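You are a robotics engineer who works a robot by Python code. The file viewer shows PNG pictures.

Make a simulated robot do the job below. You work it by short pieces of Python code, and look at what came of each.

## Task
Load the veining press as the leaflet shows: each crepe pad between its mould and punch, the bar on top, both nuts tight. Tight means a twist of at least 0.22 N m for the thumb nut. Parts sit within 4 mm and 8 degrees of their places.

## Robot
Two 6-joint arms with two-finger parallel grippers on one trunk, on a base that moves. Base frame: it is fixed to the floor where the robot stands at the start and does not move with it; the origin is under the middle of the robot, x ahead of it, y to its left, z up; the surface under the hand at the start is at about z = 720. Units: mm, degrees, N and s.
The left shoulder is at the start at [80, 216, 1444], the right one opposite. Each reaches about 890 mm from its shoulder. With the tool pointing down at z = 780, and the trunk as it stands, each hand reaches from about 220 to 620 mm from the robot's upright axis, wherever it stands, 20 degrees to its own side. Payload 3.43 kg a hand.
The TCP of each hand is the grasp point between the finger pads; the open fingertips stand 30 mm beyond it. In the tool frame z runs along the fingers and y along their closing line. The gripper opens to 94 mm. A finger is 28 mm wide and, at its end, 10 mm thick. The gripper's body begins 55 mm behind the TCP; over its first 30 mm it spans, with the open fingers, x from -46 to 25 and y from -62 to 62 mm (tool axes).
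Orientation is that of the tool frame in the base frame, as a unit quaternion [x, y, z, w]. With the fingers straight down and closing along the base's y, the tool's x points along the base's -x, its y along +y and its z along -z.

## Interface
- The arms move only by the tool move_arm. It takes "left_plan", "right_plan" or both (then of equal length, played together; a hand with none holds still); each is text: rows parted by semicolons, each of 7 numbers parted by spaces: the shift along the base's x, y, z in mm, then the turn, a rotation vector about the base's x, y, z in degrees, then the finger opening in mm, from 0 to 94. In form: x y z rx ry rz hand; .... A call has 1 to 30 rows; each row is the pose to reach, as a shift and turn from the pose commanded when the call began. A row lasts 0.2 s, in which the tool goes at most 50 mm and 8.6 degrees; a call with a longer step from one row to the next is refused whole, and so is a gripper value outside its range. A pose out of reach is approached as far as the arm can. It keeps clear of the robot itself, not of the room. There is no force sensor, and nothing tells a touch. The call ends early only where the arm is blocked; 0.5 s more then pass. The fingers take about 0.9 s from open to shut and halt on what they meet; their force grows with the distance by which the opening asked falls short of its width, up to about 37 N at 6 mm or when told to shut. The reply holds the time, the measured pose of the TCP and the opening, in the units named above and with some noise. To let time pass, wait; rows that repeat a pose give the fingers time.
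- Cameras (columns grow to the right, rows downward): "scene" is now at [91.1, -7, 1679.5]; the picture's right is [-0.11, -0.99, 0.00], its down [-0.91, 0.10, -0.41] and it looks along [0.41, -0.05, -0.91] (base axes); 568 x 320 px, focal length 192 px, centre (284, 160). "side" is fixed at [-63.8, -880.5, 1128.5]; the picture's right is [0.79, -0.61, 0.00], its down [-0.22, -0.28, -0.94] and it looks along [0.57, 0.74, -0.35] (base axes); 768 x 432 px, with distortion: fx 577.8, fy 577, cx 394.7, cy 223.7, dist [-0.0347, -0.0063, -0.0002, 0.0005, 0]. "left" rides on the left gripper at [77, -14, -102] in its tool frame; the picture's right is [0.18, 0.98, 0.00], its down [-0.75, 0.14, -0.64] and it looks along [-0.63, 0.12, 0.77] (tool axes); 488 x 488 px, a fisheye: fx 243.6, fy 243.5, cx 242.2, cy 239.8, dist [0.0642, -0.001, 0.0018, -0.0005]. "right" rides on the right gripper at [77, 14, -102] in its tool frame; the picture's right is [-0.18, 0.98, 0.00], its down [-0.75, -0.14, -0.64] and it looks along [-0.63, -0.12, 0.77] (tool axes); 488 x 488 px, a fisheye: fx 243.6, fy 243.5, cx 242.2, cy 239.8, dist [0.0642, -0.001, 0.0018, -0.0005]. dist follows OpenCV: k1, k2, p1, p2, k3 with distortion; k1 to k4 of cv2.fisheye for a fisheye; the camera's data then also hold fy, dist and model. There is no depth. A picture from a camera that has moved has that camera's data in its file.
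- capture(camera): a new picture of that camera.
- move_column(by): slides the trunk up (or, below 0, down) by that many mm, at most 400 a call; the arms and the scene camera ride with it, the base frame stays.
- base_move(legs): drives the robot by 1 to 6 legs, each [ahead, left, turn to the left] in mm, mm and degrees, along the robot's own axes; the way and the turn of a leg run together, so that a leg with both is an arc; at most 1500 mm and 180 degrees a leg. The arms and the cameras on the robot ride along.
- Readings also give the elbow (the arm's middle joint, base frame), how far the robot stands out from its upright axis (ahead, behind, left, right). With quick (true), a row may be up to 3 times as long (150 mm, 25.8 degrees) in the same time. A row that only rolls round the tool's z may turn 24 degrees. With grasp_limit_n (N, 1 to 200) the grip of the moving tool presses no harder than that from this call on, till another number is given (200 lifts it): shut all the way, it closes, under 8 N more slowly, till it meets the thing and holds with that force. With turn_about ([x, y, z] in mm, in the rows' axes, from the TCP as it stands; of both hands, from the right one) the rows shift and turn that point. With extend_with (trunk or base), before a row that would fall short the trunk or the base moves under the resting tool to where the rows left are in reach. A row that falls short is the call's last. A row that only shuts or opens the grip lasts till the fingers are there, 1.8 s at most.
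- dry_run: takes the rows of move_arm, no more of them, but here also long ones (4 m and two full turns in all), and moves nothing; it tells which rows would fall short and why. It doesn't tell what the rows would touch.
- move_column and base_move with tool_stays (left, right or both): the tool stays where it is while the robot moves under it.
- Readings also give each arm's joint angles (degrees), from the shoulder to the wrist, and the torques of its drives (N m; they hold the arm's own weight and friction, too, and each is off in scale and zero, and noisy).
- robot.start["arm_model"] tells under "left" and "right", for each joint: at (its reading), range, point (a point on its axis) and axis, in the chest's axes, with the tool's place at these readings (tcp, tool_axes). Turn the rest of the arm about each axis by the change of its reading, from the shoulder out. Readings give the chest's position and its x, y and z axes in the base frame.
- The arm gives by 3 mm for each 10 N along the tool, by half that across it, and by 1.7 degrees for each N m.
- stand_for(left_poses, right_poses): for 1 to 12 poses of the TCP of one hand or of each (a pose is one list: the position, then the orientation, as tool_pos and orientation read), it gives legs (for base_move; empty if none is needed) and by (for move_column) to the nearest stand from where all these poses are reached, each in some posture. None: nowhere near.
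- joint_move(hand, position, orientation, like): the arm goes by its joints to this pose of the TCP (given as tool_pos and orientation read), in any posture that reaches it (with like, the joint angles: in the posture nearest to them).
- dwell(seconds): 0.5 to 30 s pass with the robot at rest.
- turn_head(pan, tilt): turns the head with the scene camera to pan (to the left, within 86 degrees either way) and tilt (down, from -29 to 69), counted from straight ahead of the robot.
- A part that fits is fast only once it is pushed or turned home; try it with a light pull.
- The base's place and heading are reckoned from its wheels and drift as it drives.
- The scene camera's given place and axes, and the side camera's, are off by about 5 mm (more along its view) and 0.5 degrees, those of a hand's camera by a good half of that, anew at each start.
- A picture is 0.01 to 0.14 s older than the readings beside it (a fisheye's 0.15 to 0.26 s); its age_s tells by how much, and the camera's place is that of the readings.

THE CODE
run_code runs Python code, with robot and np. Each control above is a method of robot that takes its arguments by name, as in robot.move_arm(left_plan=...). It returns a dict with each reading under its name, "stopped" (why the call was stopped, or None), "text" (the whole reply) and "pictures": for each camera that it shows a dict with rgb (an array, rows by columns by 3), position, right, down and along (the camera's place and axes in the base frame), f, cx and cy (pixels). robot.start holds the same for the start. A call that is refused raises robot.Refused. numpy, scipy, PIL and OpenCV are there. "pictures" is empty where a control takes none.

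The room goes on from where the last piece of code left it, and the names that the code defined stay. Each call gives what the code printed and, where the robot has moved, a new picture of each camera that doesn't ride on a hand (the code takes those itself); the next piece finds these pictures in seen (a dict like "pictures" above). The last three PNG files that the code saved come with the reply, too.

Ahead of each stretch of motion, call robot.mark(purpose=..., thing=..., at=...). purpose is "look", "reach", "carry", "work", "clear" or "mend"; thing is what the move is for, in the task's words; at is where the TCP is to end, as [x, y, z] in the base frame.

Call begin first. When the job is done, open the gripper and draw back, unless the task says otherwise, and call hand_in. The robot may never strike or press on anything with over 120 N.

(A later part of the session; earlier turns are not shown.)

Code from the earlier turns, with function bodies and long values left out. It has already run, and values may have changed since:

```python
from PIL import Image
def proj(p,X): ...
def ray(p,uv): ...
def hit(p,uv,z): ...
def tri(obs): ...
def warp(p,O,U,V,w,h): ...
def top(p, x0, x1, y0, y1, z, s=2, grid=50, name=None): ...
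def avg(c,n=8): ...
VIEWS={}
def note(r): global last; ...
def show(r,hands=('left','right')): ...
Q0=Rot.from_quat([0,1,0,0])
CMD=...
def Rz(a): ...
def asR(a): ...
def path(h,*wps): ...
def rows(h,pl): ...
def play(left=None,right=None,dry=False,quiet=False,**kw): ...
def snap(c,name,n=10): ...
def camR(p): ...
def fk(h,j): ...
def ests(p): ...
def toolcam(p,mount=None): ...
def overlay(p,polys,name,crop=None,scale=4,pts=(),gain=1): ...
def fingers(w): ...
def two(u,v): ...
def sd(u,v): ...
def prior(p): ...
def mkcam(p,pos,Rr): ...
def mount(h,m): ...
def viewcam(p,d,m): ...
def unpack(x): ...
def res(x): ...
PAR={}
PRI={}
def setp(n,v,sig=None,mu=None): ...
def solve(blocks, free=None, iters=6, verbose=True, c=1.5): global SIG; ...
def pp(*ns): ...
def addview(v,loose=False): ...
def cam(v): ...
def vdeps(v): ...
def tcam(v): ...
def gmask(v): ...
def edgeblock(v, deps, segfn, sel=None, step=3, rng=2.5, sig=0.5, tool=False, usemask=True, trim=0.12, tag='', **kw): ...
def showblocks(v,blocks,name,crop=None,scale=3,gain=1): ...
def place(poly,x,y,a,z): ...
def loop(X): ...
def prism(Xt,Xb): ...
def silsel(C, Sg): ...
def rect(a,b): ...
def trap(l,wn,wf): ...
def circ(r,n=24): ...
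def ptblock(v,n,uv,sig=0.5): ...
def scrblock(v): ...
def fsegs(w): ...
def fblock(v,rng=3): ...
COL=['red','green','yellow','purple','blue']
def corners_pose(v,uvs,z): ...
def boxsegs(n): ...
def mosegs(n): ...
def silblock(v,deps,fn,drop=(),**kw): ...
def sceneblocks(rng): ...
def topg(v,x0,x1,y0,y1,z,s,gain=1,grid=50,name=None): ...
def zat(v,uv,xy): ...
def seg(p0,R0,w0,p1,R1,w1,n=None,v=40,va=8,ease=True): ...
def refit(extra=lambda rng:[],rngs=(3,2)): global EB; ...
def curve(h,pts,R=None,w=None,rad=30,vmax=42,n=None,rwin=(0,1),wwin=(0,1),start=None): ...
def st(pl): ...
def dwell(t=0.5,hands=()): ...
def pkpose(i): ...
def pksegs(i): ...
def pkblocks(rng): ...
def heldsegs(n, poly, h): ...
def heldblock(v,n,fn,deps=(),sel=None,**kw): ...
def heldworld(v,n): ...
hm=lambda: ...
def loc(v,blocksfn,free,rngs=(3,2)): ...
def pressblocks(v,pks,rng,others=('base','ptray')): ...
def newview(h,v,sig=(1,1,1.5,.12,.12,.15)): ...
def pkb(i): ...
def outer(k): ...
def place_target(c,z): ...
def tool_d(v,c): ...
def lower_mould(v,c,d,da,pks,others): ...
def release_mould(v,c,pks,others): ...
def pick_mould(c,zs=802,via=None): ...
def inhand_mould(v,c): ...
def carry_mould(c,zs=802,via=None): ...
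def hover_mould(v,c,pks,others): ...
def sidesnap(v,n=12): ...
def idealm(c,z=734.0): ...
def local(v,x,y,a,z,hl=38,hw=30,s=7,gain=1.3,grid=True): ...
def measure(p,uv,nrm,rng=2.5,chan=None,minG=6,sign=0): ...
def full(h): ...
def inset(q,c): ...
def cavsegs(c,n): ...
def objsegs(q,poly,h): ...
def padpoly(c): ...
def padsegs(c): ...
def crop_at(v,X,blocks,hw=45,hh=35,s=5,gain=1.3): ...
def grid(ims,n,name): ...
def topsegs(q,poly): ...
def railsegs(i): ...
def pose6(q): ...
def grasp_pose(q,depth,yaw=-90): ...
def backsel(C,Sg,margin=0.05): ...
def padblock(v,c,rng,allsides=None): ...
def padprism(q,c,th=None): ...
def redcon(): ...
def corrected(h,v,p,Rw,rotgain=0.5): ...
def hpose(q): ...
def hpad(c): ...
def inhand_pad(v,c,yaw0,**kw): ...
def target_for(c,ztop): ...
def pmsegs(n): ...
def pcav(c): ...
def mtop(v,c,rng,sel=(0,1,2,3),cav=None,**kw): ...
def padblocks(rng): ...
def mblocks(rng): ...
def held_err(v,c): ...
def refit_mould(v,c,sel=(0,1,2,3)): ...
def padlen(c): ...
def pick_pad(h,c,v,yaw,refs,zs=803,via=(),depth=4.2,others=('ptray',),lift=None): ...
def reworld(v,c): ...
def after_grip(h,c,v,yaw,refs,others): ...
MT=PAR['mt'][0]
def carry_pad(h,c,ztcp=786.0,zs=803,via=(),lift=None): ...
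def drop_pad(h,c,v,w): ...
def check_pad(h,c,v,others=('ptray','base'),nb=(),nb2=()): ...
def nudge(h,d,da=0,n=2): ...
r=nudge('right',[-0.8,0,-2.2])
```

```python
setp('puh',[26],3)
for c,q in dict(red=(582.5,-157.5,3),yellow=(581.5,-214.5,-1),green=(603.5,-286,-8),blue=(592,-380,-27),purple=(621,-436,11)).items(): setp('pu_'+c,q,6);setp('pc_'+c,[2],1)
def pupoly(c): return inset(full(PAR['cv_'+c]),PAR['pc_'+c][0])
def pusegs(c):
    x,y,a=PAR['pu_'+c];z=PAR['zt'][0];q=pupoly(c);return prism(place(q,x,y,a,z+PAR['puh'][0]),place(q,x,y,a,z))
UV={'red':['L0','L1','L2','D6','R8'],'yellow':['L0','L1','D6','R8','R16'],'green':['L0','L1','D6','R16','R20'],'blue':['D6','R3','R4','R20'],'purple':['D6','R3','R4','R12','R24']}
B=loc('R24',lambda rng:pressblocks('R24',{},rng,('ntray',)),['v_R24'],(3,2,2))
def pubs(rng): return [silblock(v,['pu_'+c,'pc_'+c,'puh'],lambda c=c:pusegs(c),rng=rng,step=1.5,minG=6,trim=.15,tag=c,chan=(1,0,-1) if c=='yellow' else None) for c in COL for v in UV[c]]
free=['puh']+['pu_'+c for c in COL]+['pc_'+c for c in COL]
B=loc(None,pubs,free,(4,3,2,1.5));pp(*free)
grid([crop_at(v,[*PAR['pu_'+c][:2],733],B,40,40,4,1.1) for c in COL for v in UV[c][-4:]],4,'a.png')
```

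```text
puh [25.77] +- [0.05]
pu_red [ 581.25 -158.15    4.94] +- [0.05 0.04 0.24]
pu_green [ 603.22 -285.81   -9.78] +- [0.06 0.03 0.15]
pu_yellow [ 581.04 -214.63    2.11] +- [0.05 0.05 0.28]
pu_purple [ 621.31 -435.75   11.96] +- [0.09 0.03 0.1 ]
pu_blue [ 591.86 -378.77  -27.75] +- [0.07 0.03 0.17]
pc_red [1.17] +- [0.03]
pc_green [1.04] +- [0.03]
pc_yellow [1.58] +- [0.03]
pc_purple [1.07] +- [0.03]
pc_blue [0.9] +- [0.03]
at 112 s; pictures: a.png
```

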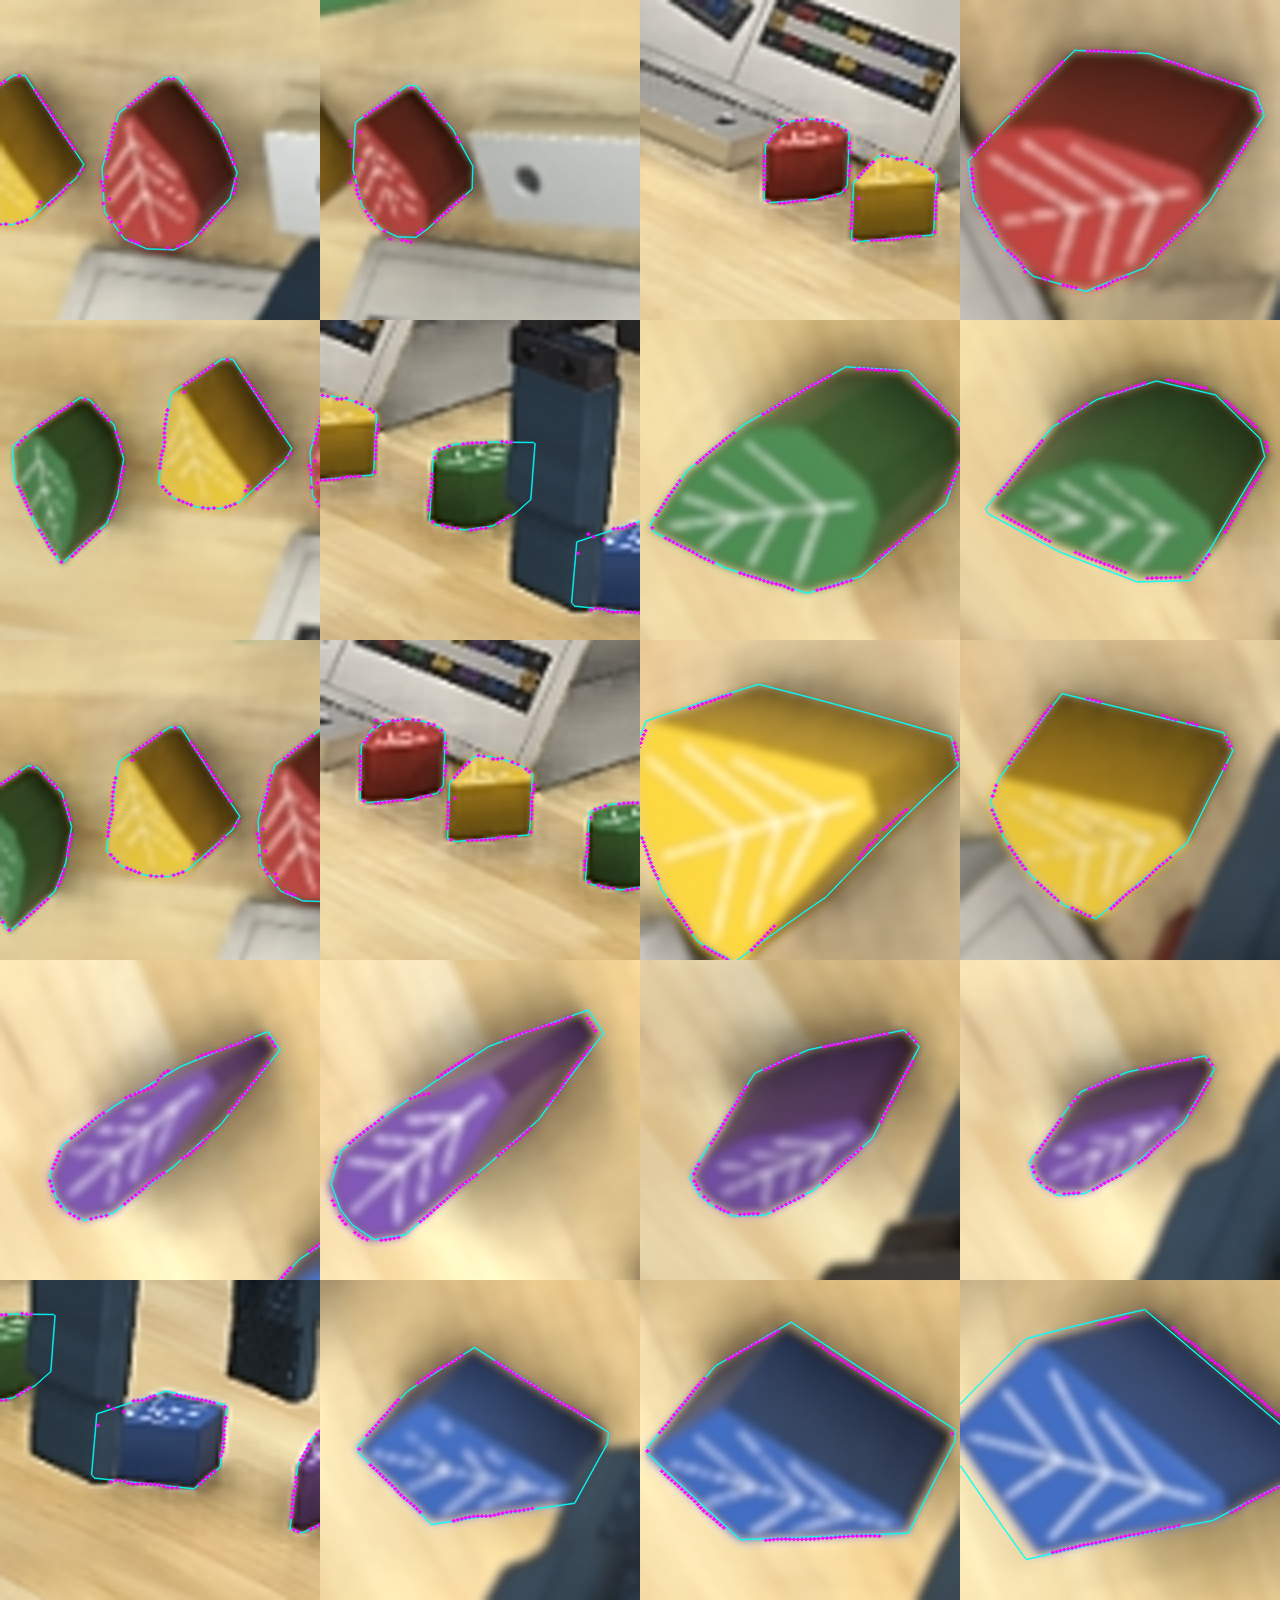

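```python
for c in COL: setp('pc_'+c,[1.35],.1)
def punch_grasp(c,depth=11.5):
    x,y,a=PAR['pu_'+c];q=pupoly(c);lo,hi=q[:,0].min(),q[:,0].max()
    return np.array([x,y,PAR['zt'][0]+26+30-depth])+Rz(a).apply([(lo+hi)/2,0,0]),Rz(90+a),hi-lo
for c in COL:
    gp,gR,Ln=punch_grasp(c);print(c,gp,Ln);play(right=[(gp+[0,0,45],gR,60),(gp,gR,60)],dry=True)
grid([crop_at(v,[617,-200,722],[],40,40,8,1.1) for v in('R8','L1','R16','D6')],2,'a.png')
for v in('R8','L1','R16','D6'): print(v,proj(cam(v),[617,-200,722]))
```

```text
red [ 581.29 -158.15  764.24] 42.359940857914054
every row is in reach
green [ 603.35 -285.84  764.24] 49.509382468745855
every row is in reach
yellow [ 581.11 -214.62  764.24] 38.04715084844851
every row is in reach
purple [ 621.25 -435.76  764.24] 53.83338999893456
right hand would fall short: row 2 (row 2: the arm is stretched; short by 9.0 mm and 0.0 degrees; the last pose is in reach with the trunk moved by -150.0 mm; with extend_with the robot looks for a place from which the rows are in reach)
blue [ 591.47 -378.56  764.24] 50.731744102409166
every row is in reach
R8 [ 50.02 149.47]
L1 [ 73.18 192.74]
R16 [ 89.92 252.31]
D6 [460.21 250.01]
at 112 s; pictures: scene, side, a.png
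```

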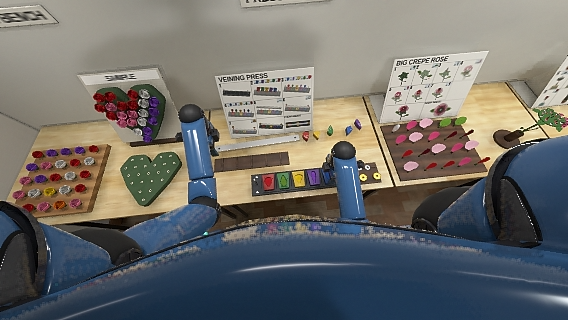

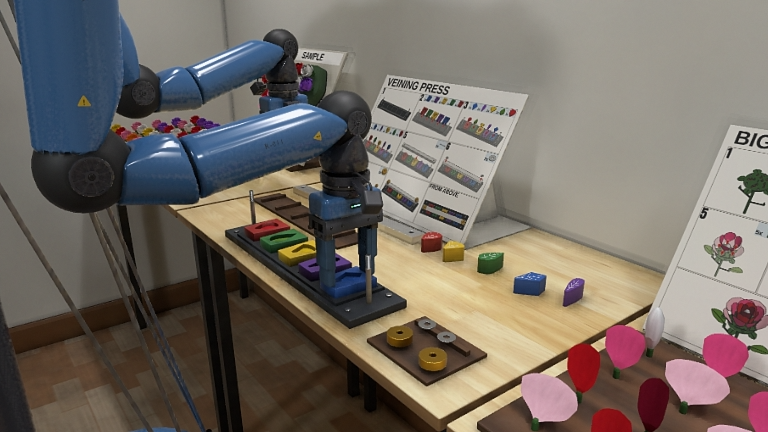

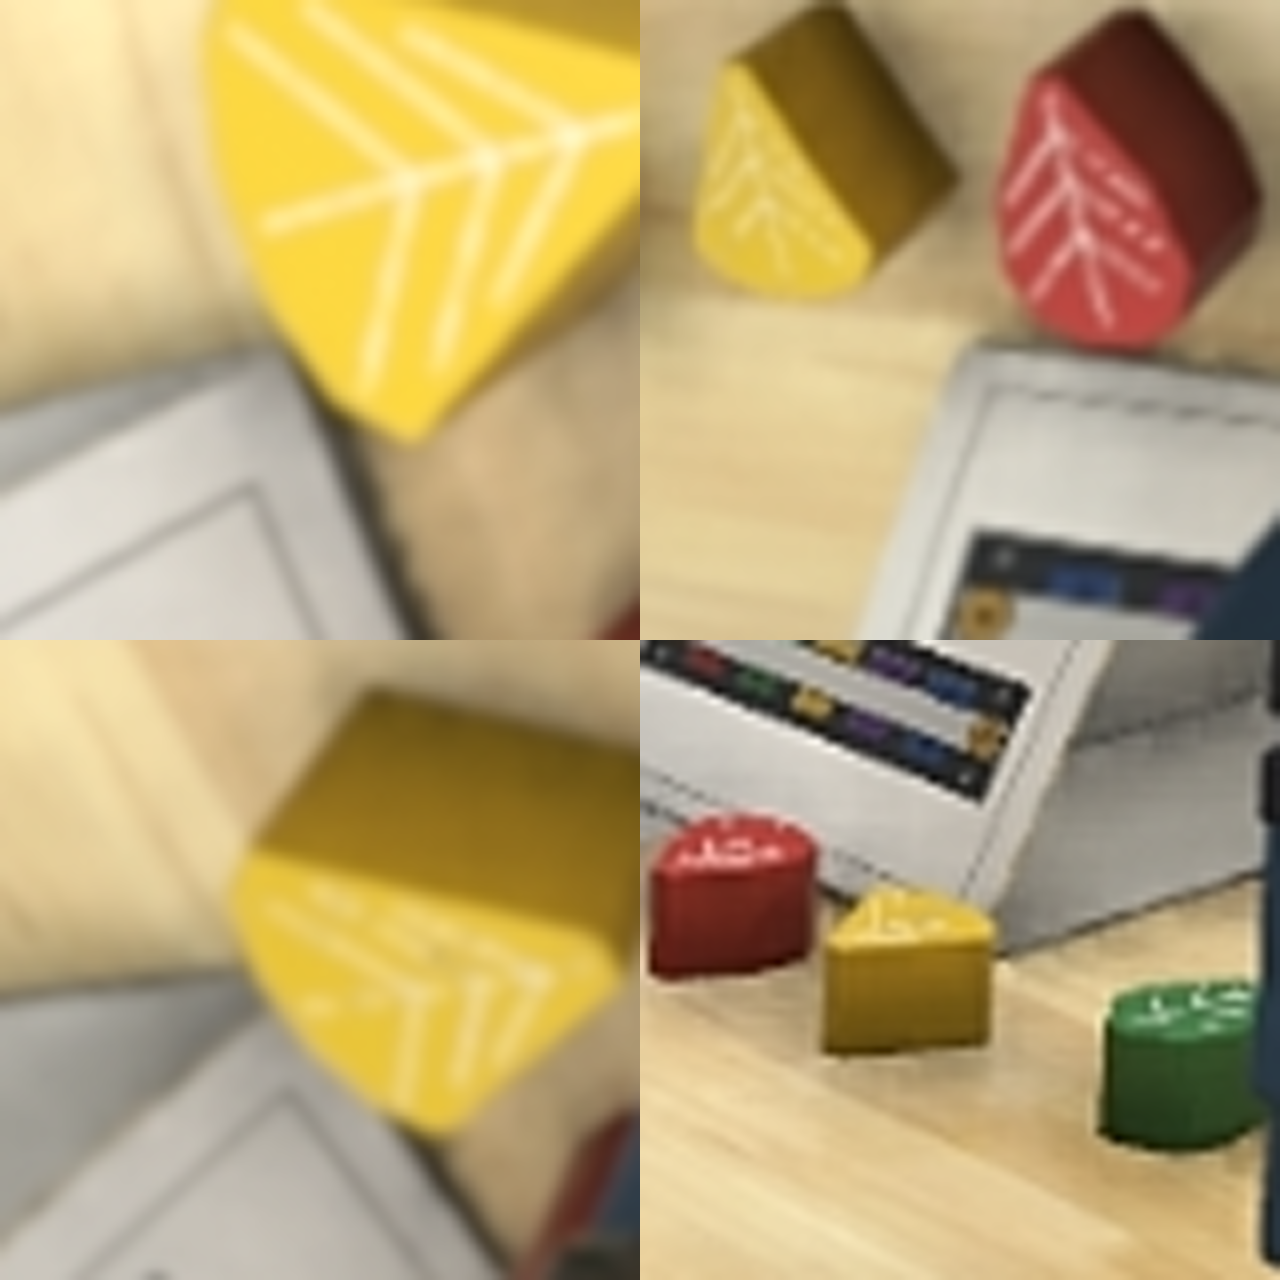

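```python
print(tri([(cam('R8'),(41.2-.5,169.6-.5)),(cam('L1'),(76.1-.5,201.7-.5)),(cam('R16'),(86.2-.5,268.9-.5))]))
Xl=tri([(cam('R8'),(45-.5,154.6-.5)),(cam('L1'),(73.6-.5,196.1-.5))]);print(Xl)
def hpun(c):
    q=PAR['h'];Ro=hpose(q);poly=pupoly(c);return prism(Ro.apply(place(poly,0,0,0,0))+q[:3],Ro.apply(place(poly,0,0,0,-26))+q[:3])
def after_punch(c,v,refs,others=()):
    newview('right',v,(.8,.8,.8,.08,.08,.1))
    B=[]
    if refs or others: B=loc(v,lambda rng:pressblocks(v,{},rng,others)+[silblock(v,['pu_'+k],lambda k=k:pusegs(k),rng=rng,step=1.5,minG=6,trim=.15) for k in refs],['v_'+v],(4,3,2));pp('v_'+v)
    pos,Rt=cam(v)['T'];x=Rt.inv().apply(np.array([*PAR['pu_'+c][:2],PAR['zt'][0]+26])-pos);rv=(Rt.inv()*Rz(PAR['pu_'+c][2])*(Q0.inv()*Rz(-90)).inv()).as_rotvec(degrees=True);print('tcp',pos,'expected',x,rv)
    q=pupoly(c);setp('h',[x[0],(q[:,0].min()+q[:,0].max())/2,x[2],-90,0,rv[1]],[2,.5,.4,3,.2,.2])
    B+=loc(v,lambda rng:[heldblock(v,'h',lambda:hpun(c),rng=rng,step=1.5,minG=5,trim=.15,chan=(1,0,-1) if c=='yellow' else None)],['h'],(3,2,1.5));pp('h')
    showblocks(v,B,'a.png',(70,10,400,280),3.8,1.2)
def pick_punch(c,v,refs,others=(),via=(),zs=822,lift=None,slack=8):
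    gp,gR,Ln=punch_grasp(c);p0=CMD['right']['p']
    robot.mark(purpose='reach',thing=c+' punch',at=list(gp))
    pl=curve('right',[[p0[0],p0[1],lift or zs],*via,[gp[0],gp[1],gp[2]+42],gp+[0,0,4]],R=gR,w=Ln+slack,rad=20,rwin=(0.1,0.8),wwin=(0.15,0.7),vmax=36)
    pl+=[(gp,gR,pl[-1][2])]+[(gp,gR,0)]*3
    r=play(right=pl,grasp_limit_n=15);print('length',Ln)
    after_punch(c,v,refs,others)
if Xl[0][0]>613: pick_punch('red','R29',['yellow'],zs=806)
```

```text
(array([ 622.13, -191.04,  732.25]), [array([-0.4,  0.1]), array([ 0.1, -0.3]), array([-0.1,  0.1])])
(array([ 619.4 , -198.62,  725.61]), [array([ 0.5, -0.1]), array([-0.1,  0.2])])
t 116.0 stopped None chest [0.1, -0.3, 1332.6]
right [583.0, -157.4, 764.5] [-0.   -0.   94.94] w 42.0 j [-6.6, 25.5, 0.0, 61.6, 0.0, -87.0, -88.3] tq [0.07, 16.19, -0.21, 6.56, 0.07, 0.06, -0.03]
 cmd [ 581.3 -158.1  764.2] [ 0.    0.   94.94] err [1.7 0.7 0.3]
TEXT ["right joints allow a turn about the tool's z of: [260.0, -80.0]"]
length 42.359940857914054
v_R29 [ 0.48 -1.1   1.75 -0.07  0.03 -0.13] +- [0.11 0.07 0.22 0.08 0.08 0.09]
tcp [ 582.37 -158.94  765.92] expected [-0.9   1.06 20.18] [-0.04 -0.05 -0.15]
h [ -0.1    0.06  18.7  -89.54   0.07   0.13] +- [0.16 0.1  0.23 0.34 0.2  0.19]
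at 116 s; pictures: scene, side, a.png
```

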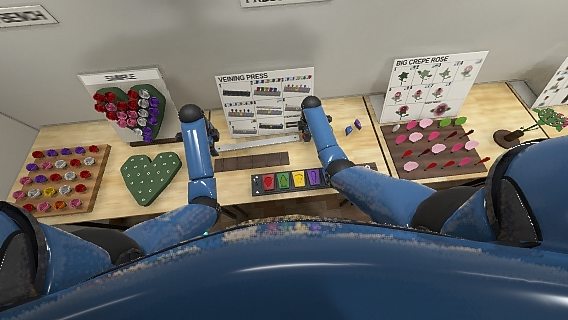

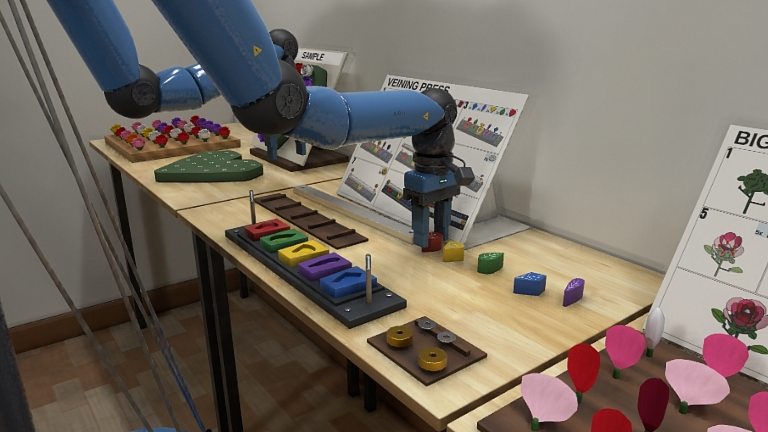

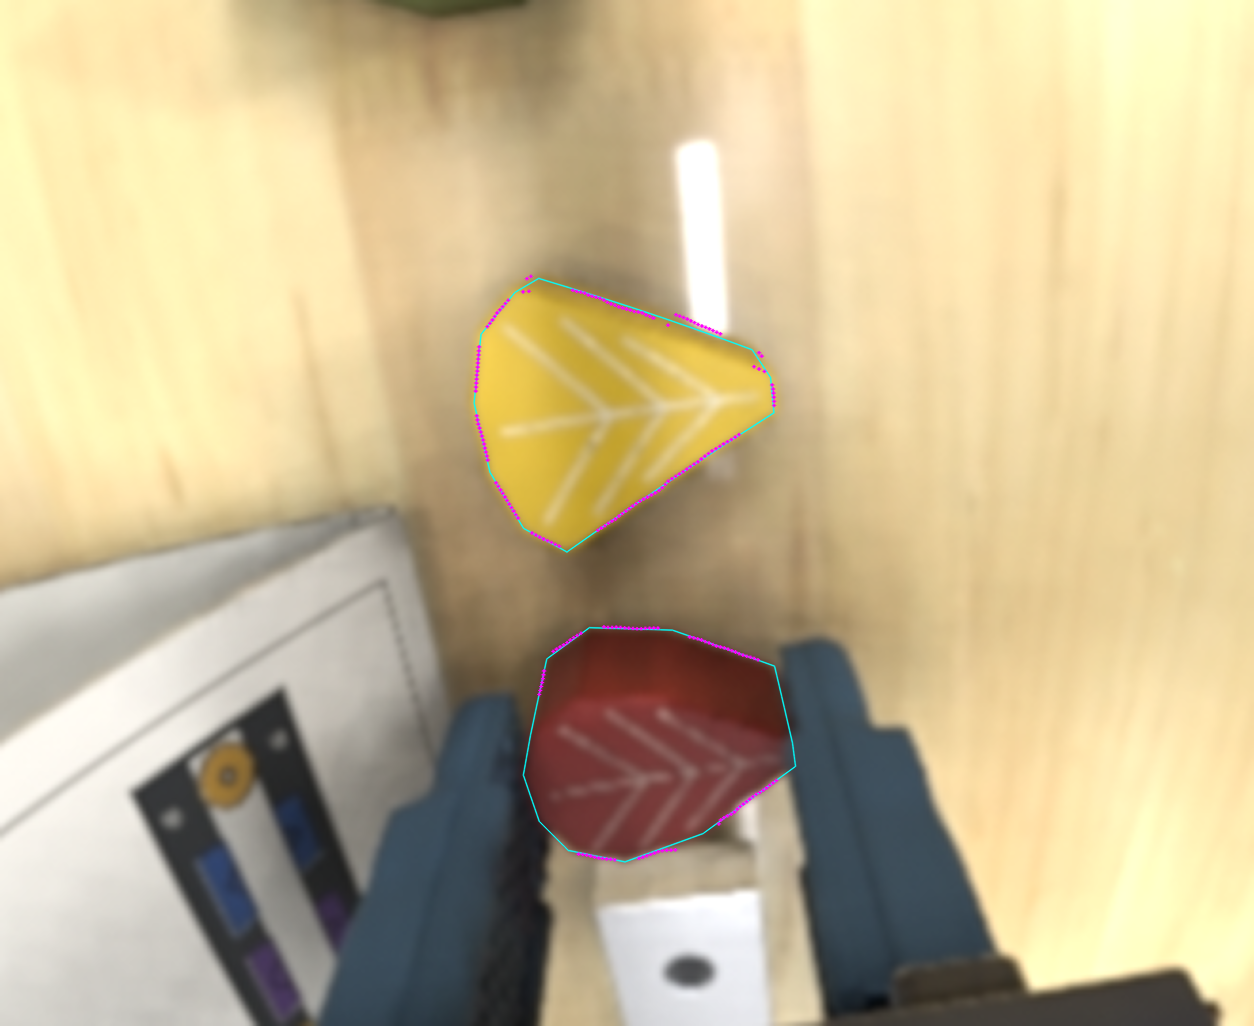

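```python
def kin(v):
    p=VIEWS[v];e=ests(p);f=fk(p['cam'],p['joints'])[0]+[0.5,0,1333]
    return np.array([e['rd'][0],e['cam'][0],f,p['cp']])
for v in ['R25','R26','R27','R28','R29','R16','R8','R4']: print(v,*(kin(v)-cam(v)['T'][0]))
setp('pc_yellow',[1.35],.5)
B=loc('R29',lambda rng:[silblock('R29',['pu_yellow','pc_yellow'],lambda:pusegs('yellow'),rng=rng,step=1.5,minG=6,trim=.15),edgeblock('R29',[],lambda:boxsegs('bar'),sel=range(4),rng=rng,step=2,minG=8,chan=(-.7,0,1),trim=0.0)],['v_R29','pc_yellow'],(4,3,2));pp('v_R29','pc_yellow');print(cam('R29')['T'][0])
print(proj(cam('R29'),[622.13,-191.04,732.25])-(np.array([385.5,581.5])/3.8-.5+[70,10]),proj(cam('R29'),PAR['x_h_r'])-(np.array([689.5,971.5])/3.8-.5+[70,10]),PAR['x_h_r'],PAR['bar'])
a=showblocks('R29',B,'a.png',(70,10,400,290),3.8,1.2)
```

```text
R25 [ 0.02 -1.29 -0.08] [-0.54 -1.37  0.56] [-0.56 -0.68 -0.05] [ 0.69 -0.89  1.01]
R26 [0.04 0.72 1.07] [ 0.22 -0.56 -0.53] [1.11 0.66 0.35] [-1.27  0.22 -1.23]
R27 [-0.2  -0.31  0.  ] [-0.08 -1.3  -0.99] [0.67 0.04 0.14] [-0.81 -0.11 -0.5 ]
R28 [-0.14 -0.32 -0.3 ] [ 0.01 -1.29 -1.34] [-0.03  0.57 -0.64] [-0.55  0.38 -0.8 ]
R29 [ 0.63  1.54 -1.42] [ 1.32  0.18 -2.93] [-0.33  1.41 -1.85] [-1.08  0.79 -1.68]
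R16 [ 0.96 -0.26 -0.33] [-0.05  0.28  0.35] [-0.35  0.59  0.03] [-0.91 -0.28  0.27]
R8 [-1.24  0.37 -0.4 ] [-1.16  0.49 -0.67] [-0.35  0.28  0.13] [-1.78 -1.24  1.  ]
R4 [ 0.36  0.31 -0.95] [-0.06 -0.37 -1.03] [ 0.31  0.45 -0.52] [-0.44 -0.03 -0.95]
v_R29 [ 0.34 -1.15  1.74 -0.01  0.03 -0.02] +- [0.09 0.06 0.18 0.08 0.08 0.07]
pc_yellow [1.4] +- [0.04]
[ 582.23 -158.99  765.92]
[ 0.73 -0.15] [ 0.49 -0.18] [ 581.5  -103.03  735.66] [573.18  87.48   2.56  31.49 420.4   15.74]
at 116 s; pictures: a.png
```

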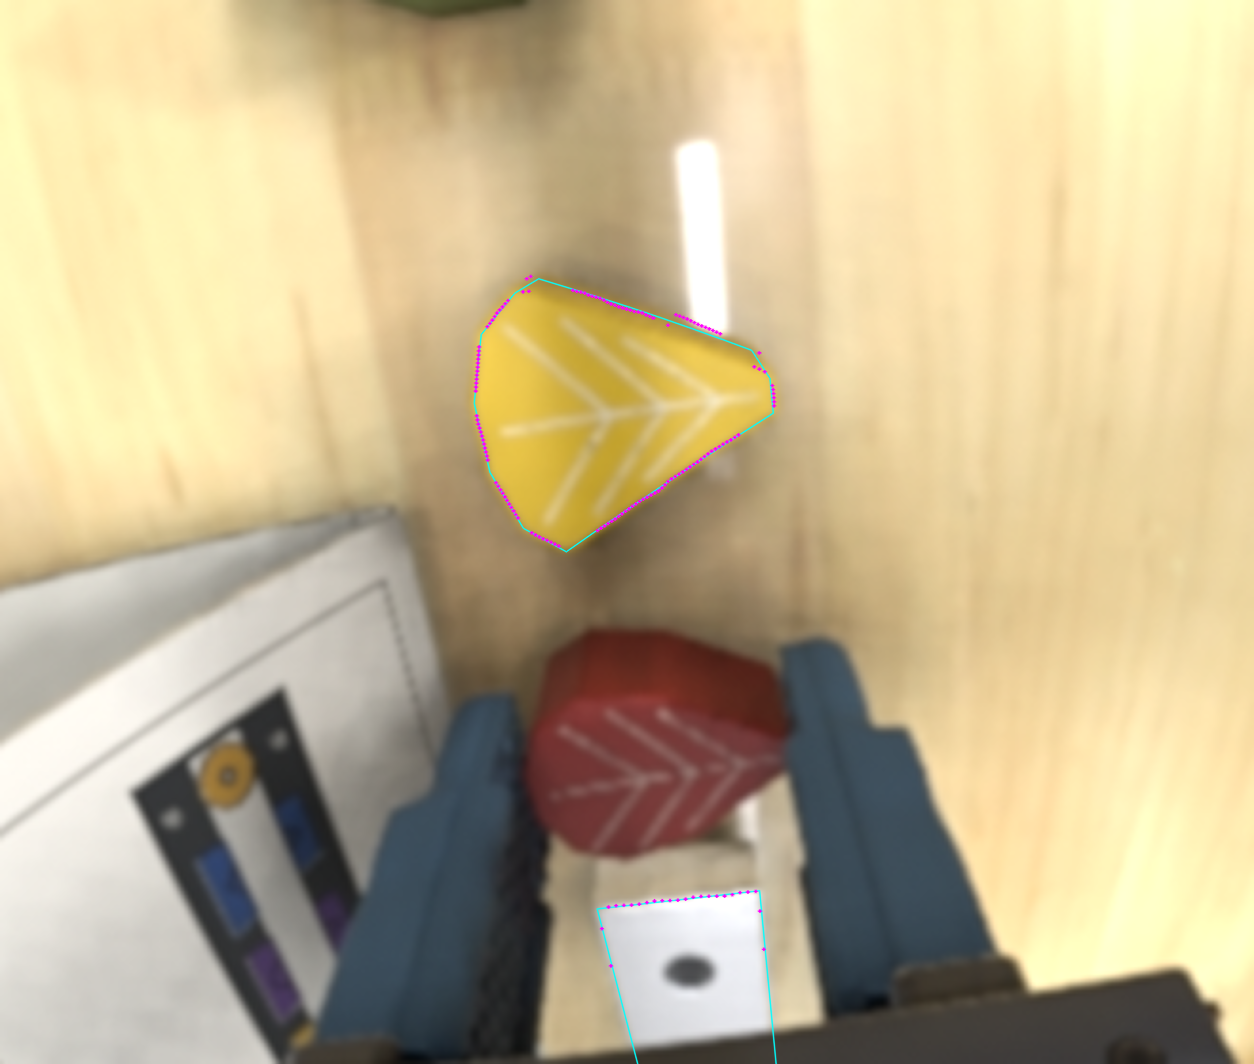

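```python
setp('pc_yellow',[1.35],.1)
setp('h',[-0.45,0,19.3,-89.8,0,0],[2,.3,.01,.5,.1,.1])
B=loc('R29',lambda rng:[heldblock('R29','h',lambda:hpun('red'),rng=rng,step=1.5,minG=5,trim=.15)],['h'],(2,1.5));pp('h')
def carry_punch(c,zs=826,via=(),gap=3,lift=None):
    t,Rw=target_for(c,MT+gap+26);p0=CMD['right']['p']
    robot.mark(purpose='carry',thing=c+' punch',at=list(t-[0,0,gap+7]))
    pl=curve('right',[[p0[0],p0[1],lift or zs],*via,[t[0],t[1],zs],t+[0,0,2]],R=Rw,rad=20,rwin=(0.1,0.8),vmax=34)+[(t,Rw,0)]
    play(right=pl,quiet=True);dwell(0.5,['right']);print('cmd',t)
def check_punch(c,v,nb=(),others=('base',),pics=True):
    newview('right',v,(.8,.8,1,.08,.08,.1))
    B=loc(v,lambda rng:pressblocks(v,{},rng,others)+[b for k in nb for b in mtop(v,k,rng)],['v_'+v],(3,2,2));pp('v_'+v)
    e=held_err(v,c);print('tcp',cam(v)['T'][0],'kin',kin(v)[:3].mean(0),'by map',e[0]+[0,0,26],e[1:])
    m0=PAR['pm_'+c].copy();B+=refit_mould(v,c);e2=held_err(v,c);print('by mould edges',e2[0]+[0,0,26],e2[1]);PAR['pm_'+c][:]=m0
    h0=PAR['h'].copy();PRI['h']=(h0.copy(),np.array([1,.3,.01,1,.1,.3]))
    B+=loc(v,lambda rng:[heldblock(v,'h',lambda:hpun(c),rng=rng,step=1.5,minG=3,trim=.15)],['h'],(1.5,1.5));print('h now',PAR['h'],'was',h0);PAR['h'][:]=h0
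    sidesnap('D'+v);pos,Rt=cam(v)['T'];w=(Rt.apply(hpun(c).reshape(-1,3))+pos).reshape(-1,2,3);n=len(w)//3
    u=np.round(proj(cam('D'+v),[m0[0],m0[1],762])).astype(int)
    showblocks(v,B,'b.png',(110,10,370,280),3.6,1.4)
    grid([overlay(cam(v),[],None,(165,140,325,270),4.4,gain=1.7),overlay(cam('D'+v),list(w[:2*n])+list(pmsegs('pm_'+c)[:4]),None,(u[0]-32,u[1]-26,u[0]+32,u[1]+26),11,gain=1.6)],2,'a.png')
    return e[0]+[0,0,26],e[1]
carry_punch('red',zs=818)
d,da=check_punch('red','R30',nb=['green'],others=('base','ptray'))
```

```text
h [ -0.41   0.02  19.3  -89.71   0.02   0.08] +- [0.06 0.08 0.01 0.29 0.1  0.1 ]
TEXT ["right joints allow a turn about the tool's z of: [210.0, -120.0]"]
t 119.8 stopped None chest [0.2, -0.3, 1332.6]
right [360.4, 47.2, 799.5] [-0.25  0.13 89.68] w 42.0 j [-43.2, 4.7, 0.0, 97.4, -0.2, -102.1, -46.4] tq [0.07, 10.45, -0.31, 7.0, 0.09, -0.03, -0.04]
cmd [360.06  46.62 801.38]
v_R30 [ 0.95  0.49  0.66 -0.06  0.2   0.09] +- [0.08 0.05 0.1  0.05 0.05 0.04]
tcp [361.37  47.4  801.14] kin [361.03  46.92 799.44] by map [-1.28 -0.68 -2.76] (np.float64(-0.027270819831465096), array([-0.34,  0.05]))
pm_red [360.08  47.38   0.27 733.8 ] +- [0.1  0.06 0.18 0.  ]
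by mould edges [-1.25 -0.33 -2.76] 0.23886274392031254
h now [ -0.44  -0.15  19.3  -89.43   0.03  -0.1 ] was [ -0.41   0.02  19.3  -89.71   0.02   0.08]
at 120 s; pictures: scene, side, b.png, a.png
```

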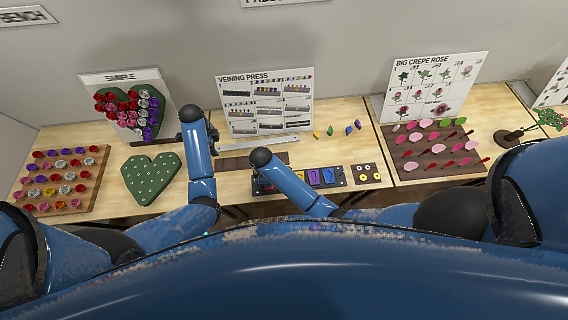

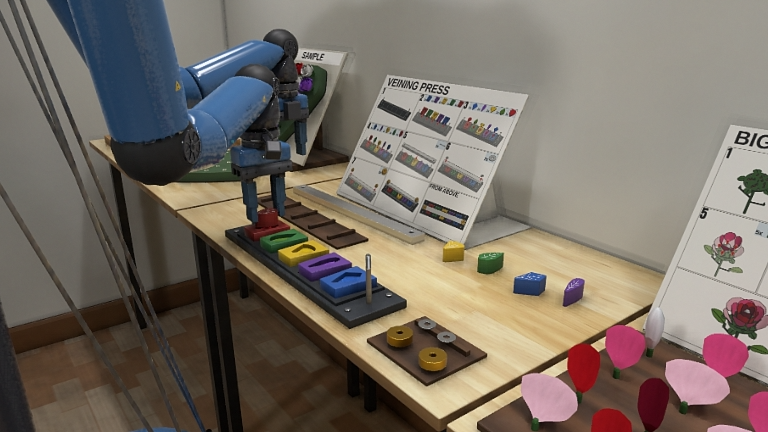

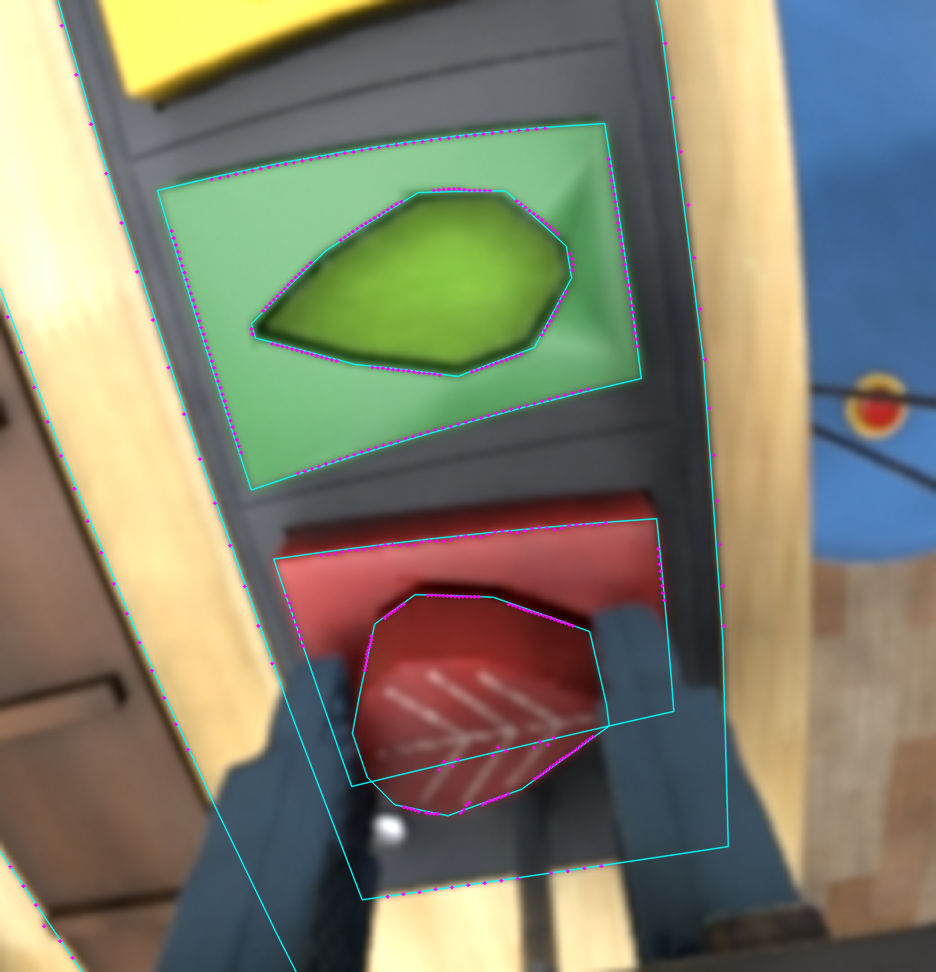

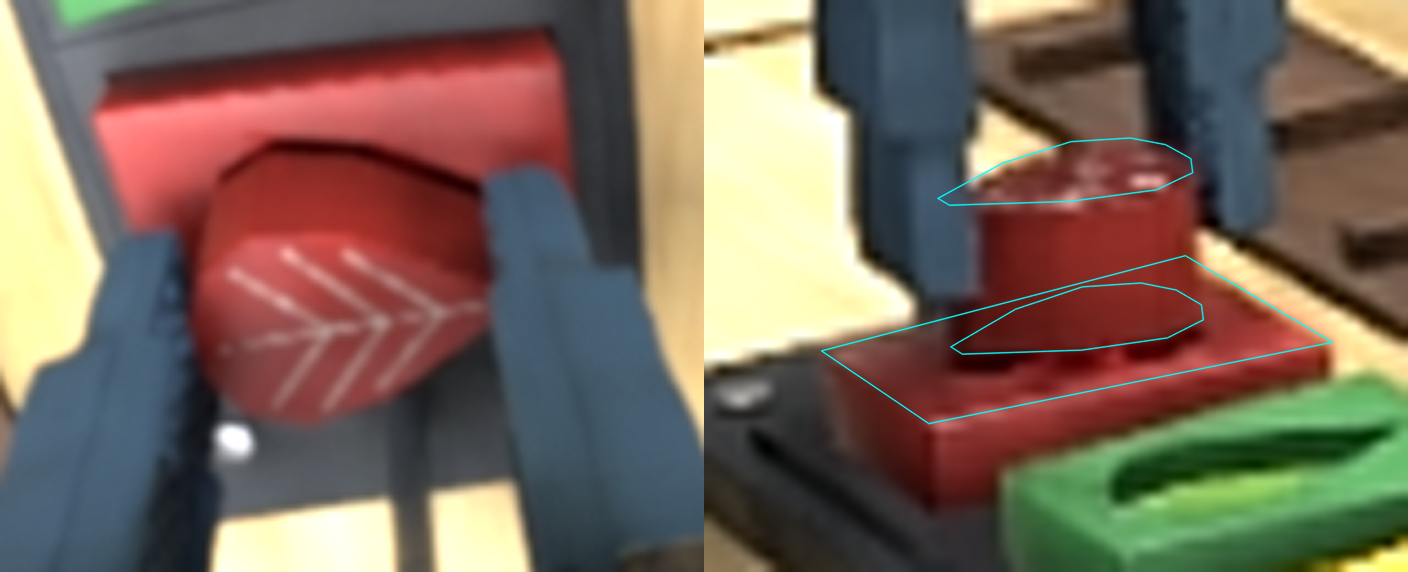

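```python
def enter(d,da=0,dz=3):
    p=CMD['right']['p']+[d[0],d[1],0];Rn=Rz(da)*CMD['right']['R']
    return play(right=path('right',dict(p=p+[0,0,-0.5],R=Rn,n=1),dict(p=p+[0,0,-1],n=1),dict(p=p+[0,0,d[2]-dz],n=3,ease=False),dict(n=1)))
r=enter([-0.95,-0.6,-2.2])
d,da=check_punch('red','R31',nb=['green'],others=('base','ptray'))
```

```text
t 121.2 stopped None chest [0.2, -0.3, 1332.6]
right [359.1, 46.8, 795.0] [-0.25  0.13 89.68] w 42.0 j [-43.4, 4.4, 0.0, 96.9, -0.2, -101.3, -46.3] tq [0.23, 10.02, -0.22, 7.2, 0.08, 0.08, -0.05]
 cmd [359.1  46.  796.2] [ 0.   0.  89.7] err [-0.   0.8 -1.2]
TEXT ["right joints allow a turn about the tool's z of: [210.0, -120.0]"]
v_R31 [ 0.14  0.45  1.23 -0.07  0.19  0.05] +- [0.08 0.05 0.1  0.05 0.05 0.04]
tcp [359.23  46.96 796.82] kin [359.06  46.71 794.91] by map [ 0.85 -0.24  1.56] (np.float64(-0.03628671457032173), array([-0.35,  0.05]))
pm_red [359.91  47.32   0.22 733.8 ] +- [0.12 0.05 0.18 0.  ]
by mould edges [0.72 0.04 1.56] 0.18364471714527966
h now [ -0.15   0.16  19.3  -90.43   0.02   0.5 ] was [ -0.41   0.02  19.3  -89.71   0.02   0.08]
at 121 s; pictures: scene, side, b.png, a.png
```

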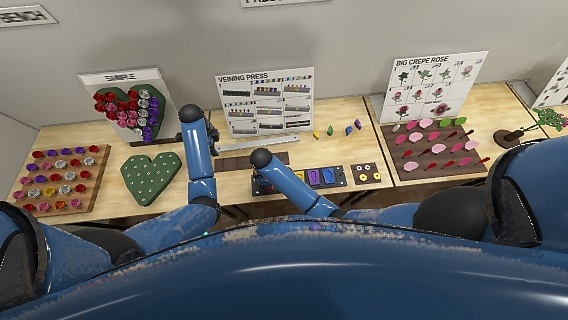

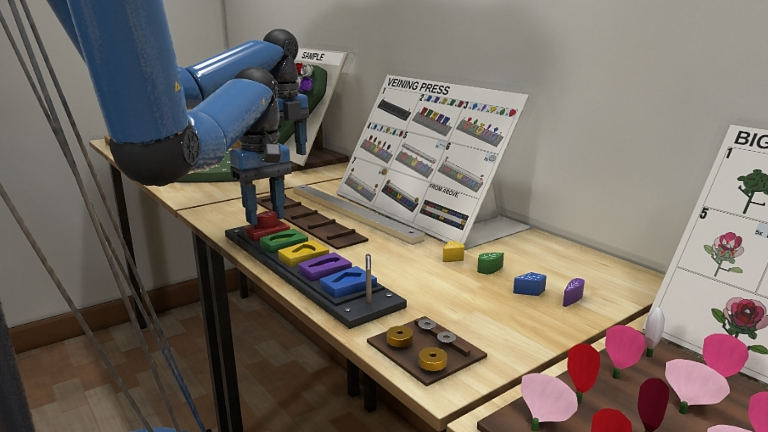

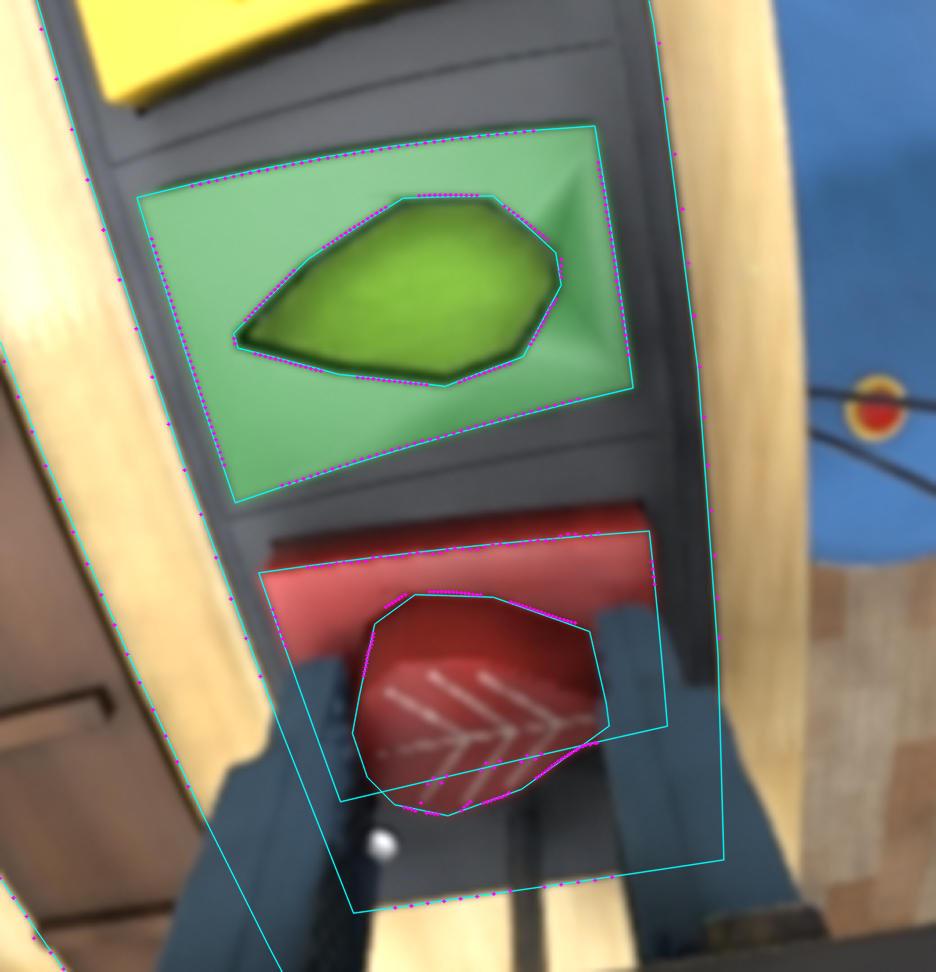

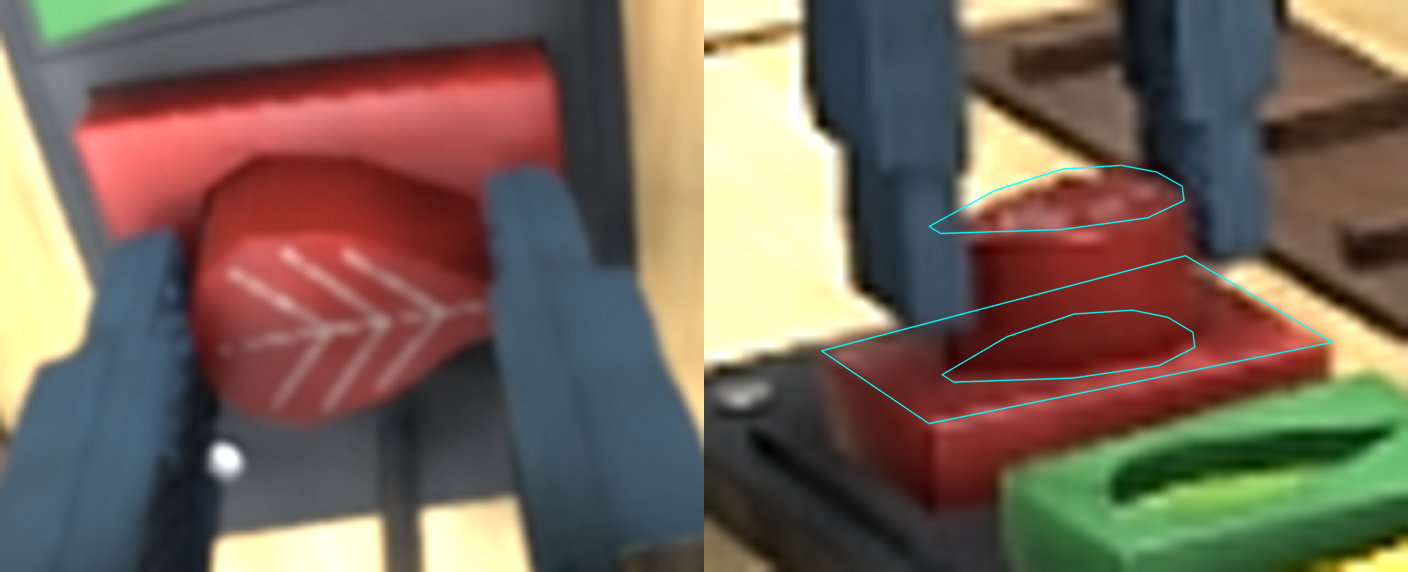

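```python
r=play(right=path('right',dict(p=CMD['right']['p']+[0.35,0,-4.5],n=3),dict(n=1)))
newview('right','R32');B=loc('R32',lambda rng:pressblocks('R32',{},rng,('base','ptray'))+mtop('R32','green',rng),['v_R32'],(3,2,2));print(cam('R32')['T'][0],held_err('R32','red')[0]+[0,0,26])
def release_punch(c,v,w):
    robot.mark(purpose='clear',thing=c+' punch',at=list(CMD['right']['p']))
    r=play(right=path('right',dict(w=w,n=1),dict(n=1)));newview('right',v);sidesnap('D'+v)
    m=PAR['pm_'+c];u=np.round(proj(cam('D'+v),[m[0],m[1],762])).astype(int)
    ideal=loop(place(pupoly(c),m[0],m[1],m[2],772.3))
    grid([overlay(cam(v),[],None,(165,140,325,270),4.4,gain=1.7),overlay(cam('D'+v),list(ideal),None,(u[0]-32,u[1]-26,u[0]+32,u[1]+26),11,gain=1.6)],2,'a.png')
release_punch('red','R33',51)
grid([overlay(cam(v),[],None,(165,140,325,270),4.4,gain=1.7) for v in('R32','R33')],2,'b.png')
```

```text
t 122.2 stopped None chest [0.1, -0.4, 1332.7]
right [360.1, 46.9, 791.6] [-0.25  0.13 89.68] w 42.0 j [-43.3, 4.4, 0.0, 96.1, -0.2, -100.5, -46.3] tq [0.25, 10.68, -0.29, 6.69, 0.11, -0.08, -0.07]
 cmd [359.5  46.  791.7] [ 0.   0.  89.7] err [ 0.6  0.9 -0.1]
TEXT ["right joints allow a turn about the tool's z of: [210.0, -120.0]"]
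[359.83  47.14 792.99] [ 0.27 -0.42  5.39]
t 123.2 stopped None chest [0.2, -0.3, 1332.6]
right [360.5, 44.5, 792.3] [-0.25  0.13 89.68] w 53.0 j [-43.2, 4.3, 0.0, 96.3, -0.2, -100.6, -46.5] tq [0.1, 10.76, -0.28, 6.82, 0.07, 0.01, -0.04]
 cmd [359.5  46.  791.7] [ 0.   0.  89.7] err [ 1.  -1.5  0.6]
TEXT ["right joints allow a turn about the tool's z of: [210.0, -120.0]"]
at 123 s; pictures: scene, side, a.png, b.png
```

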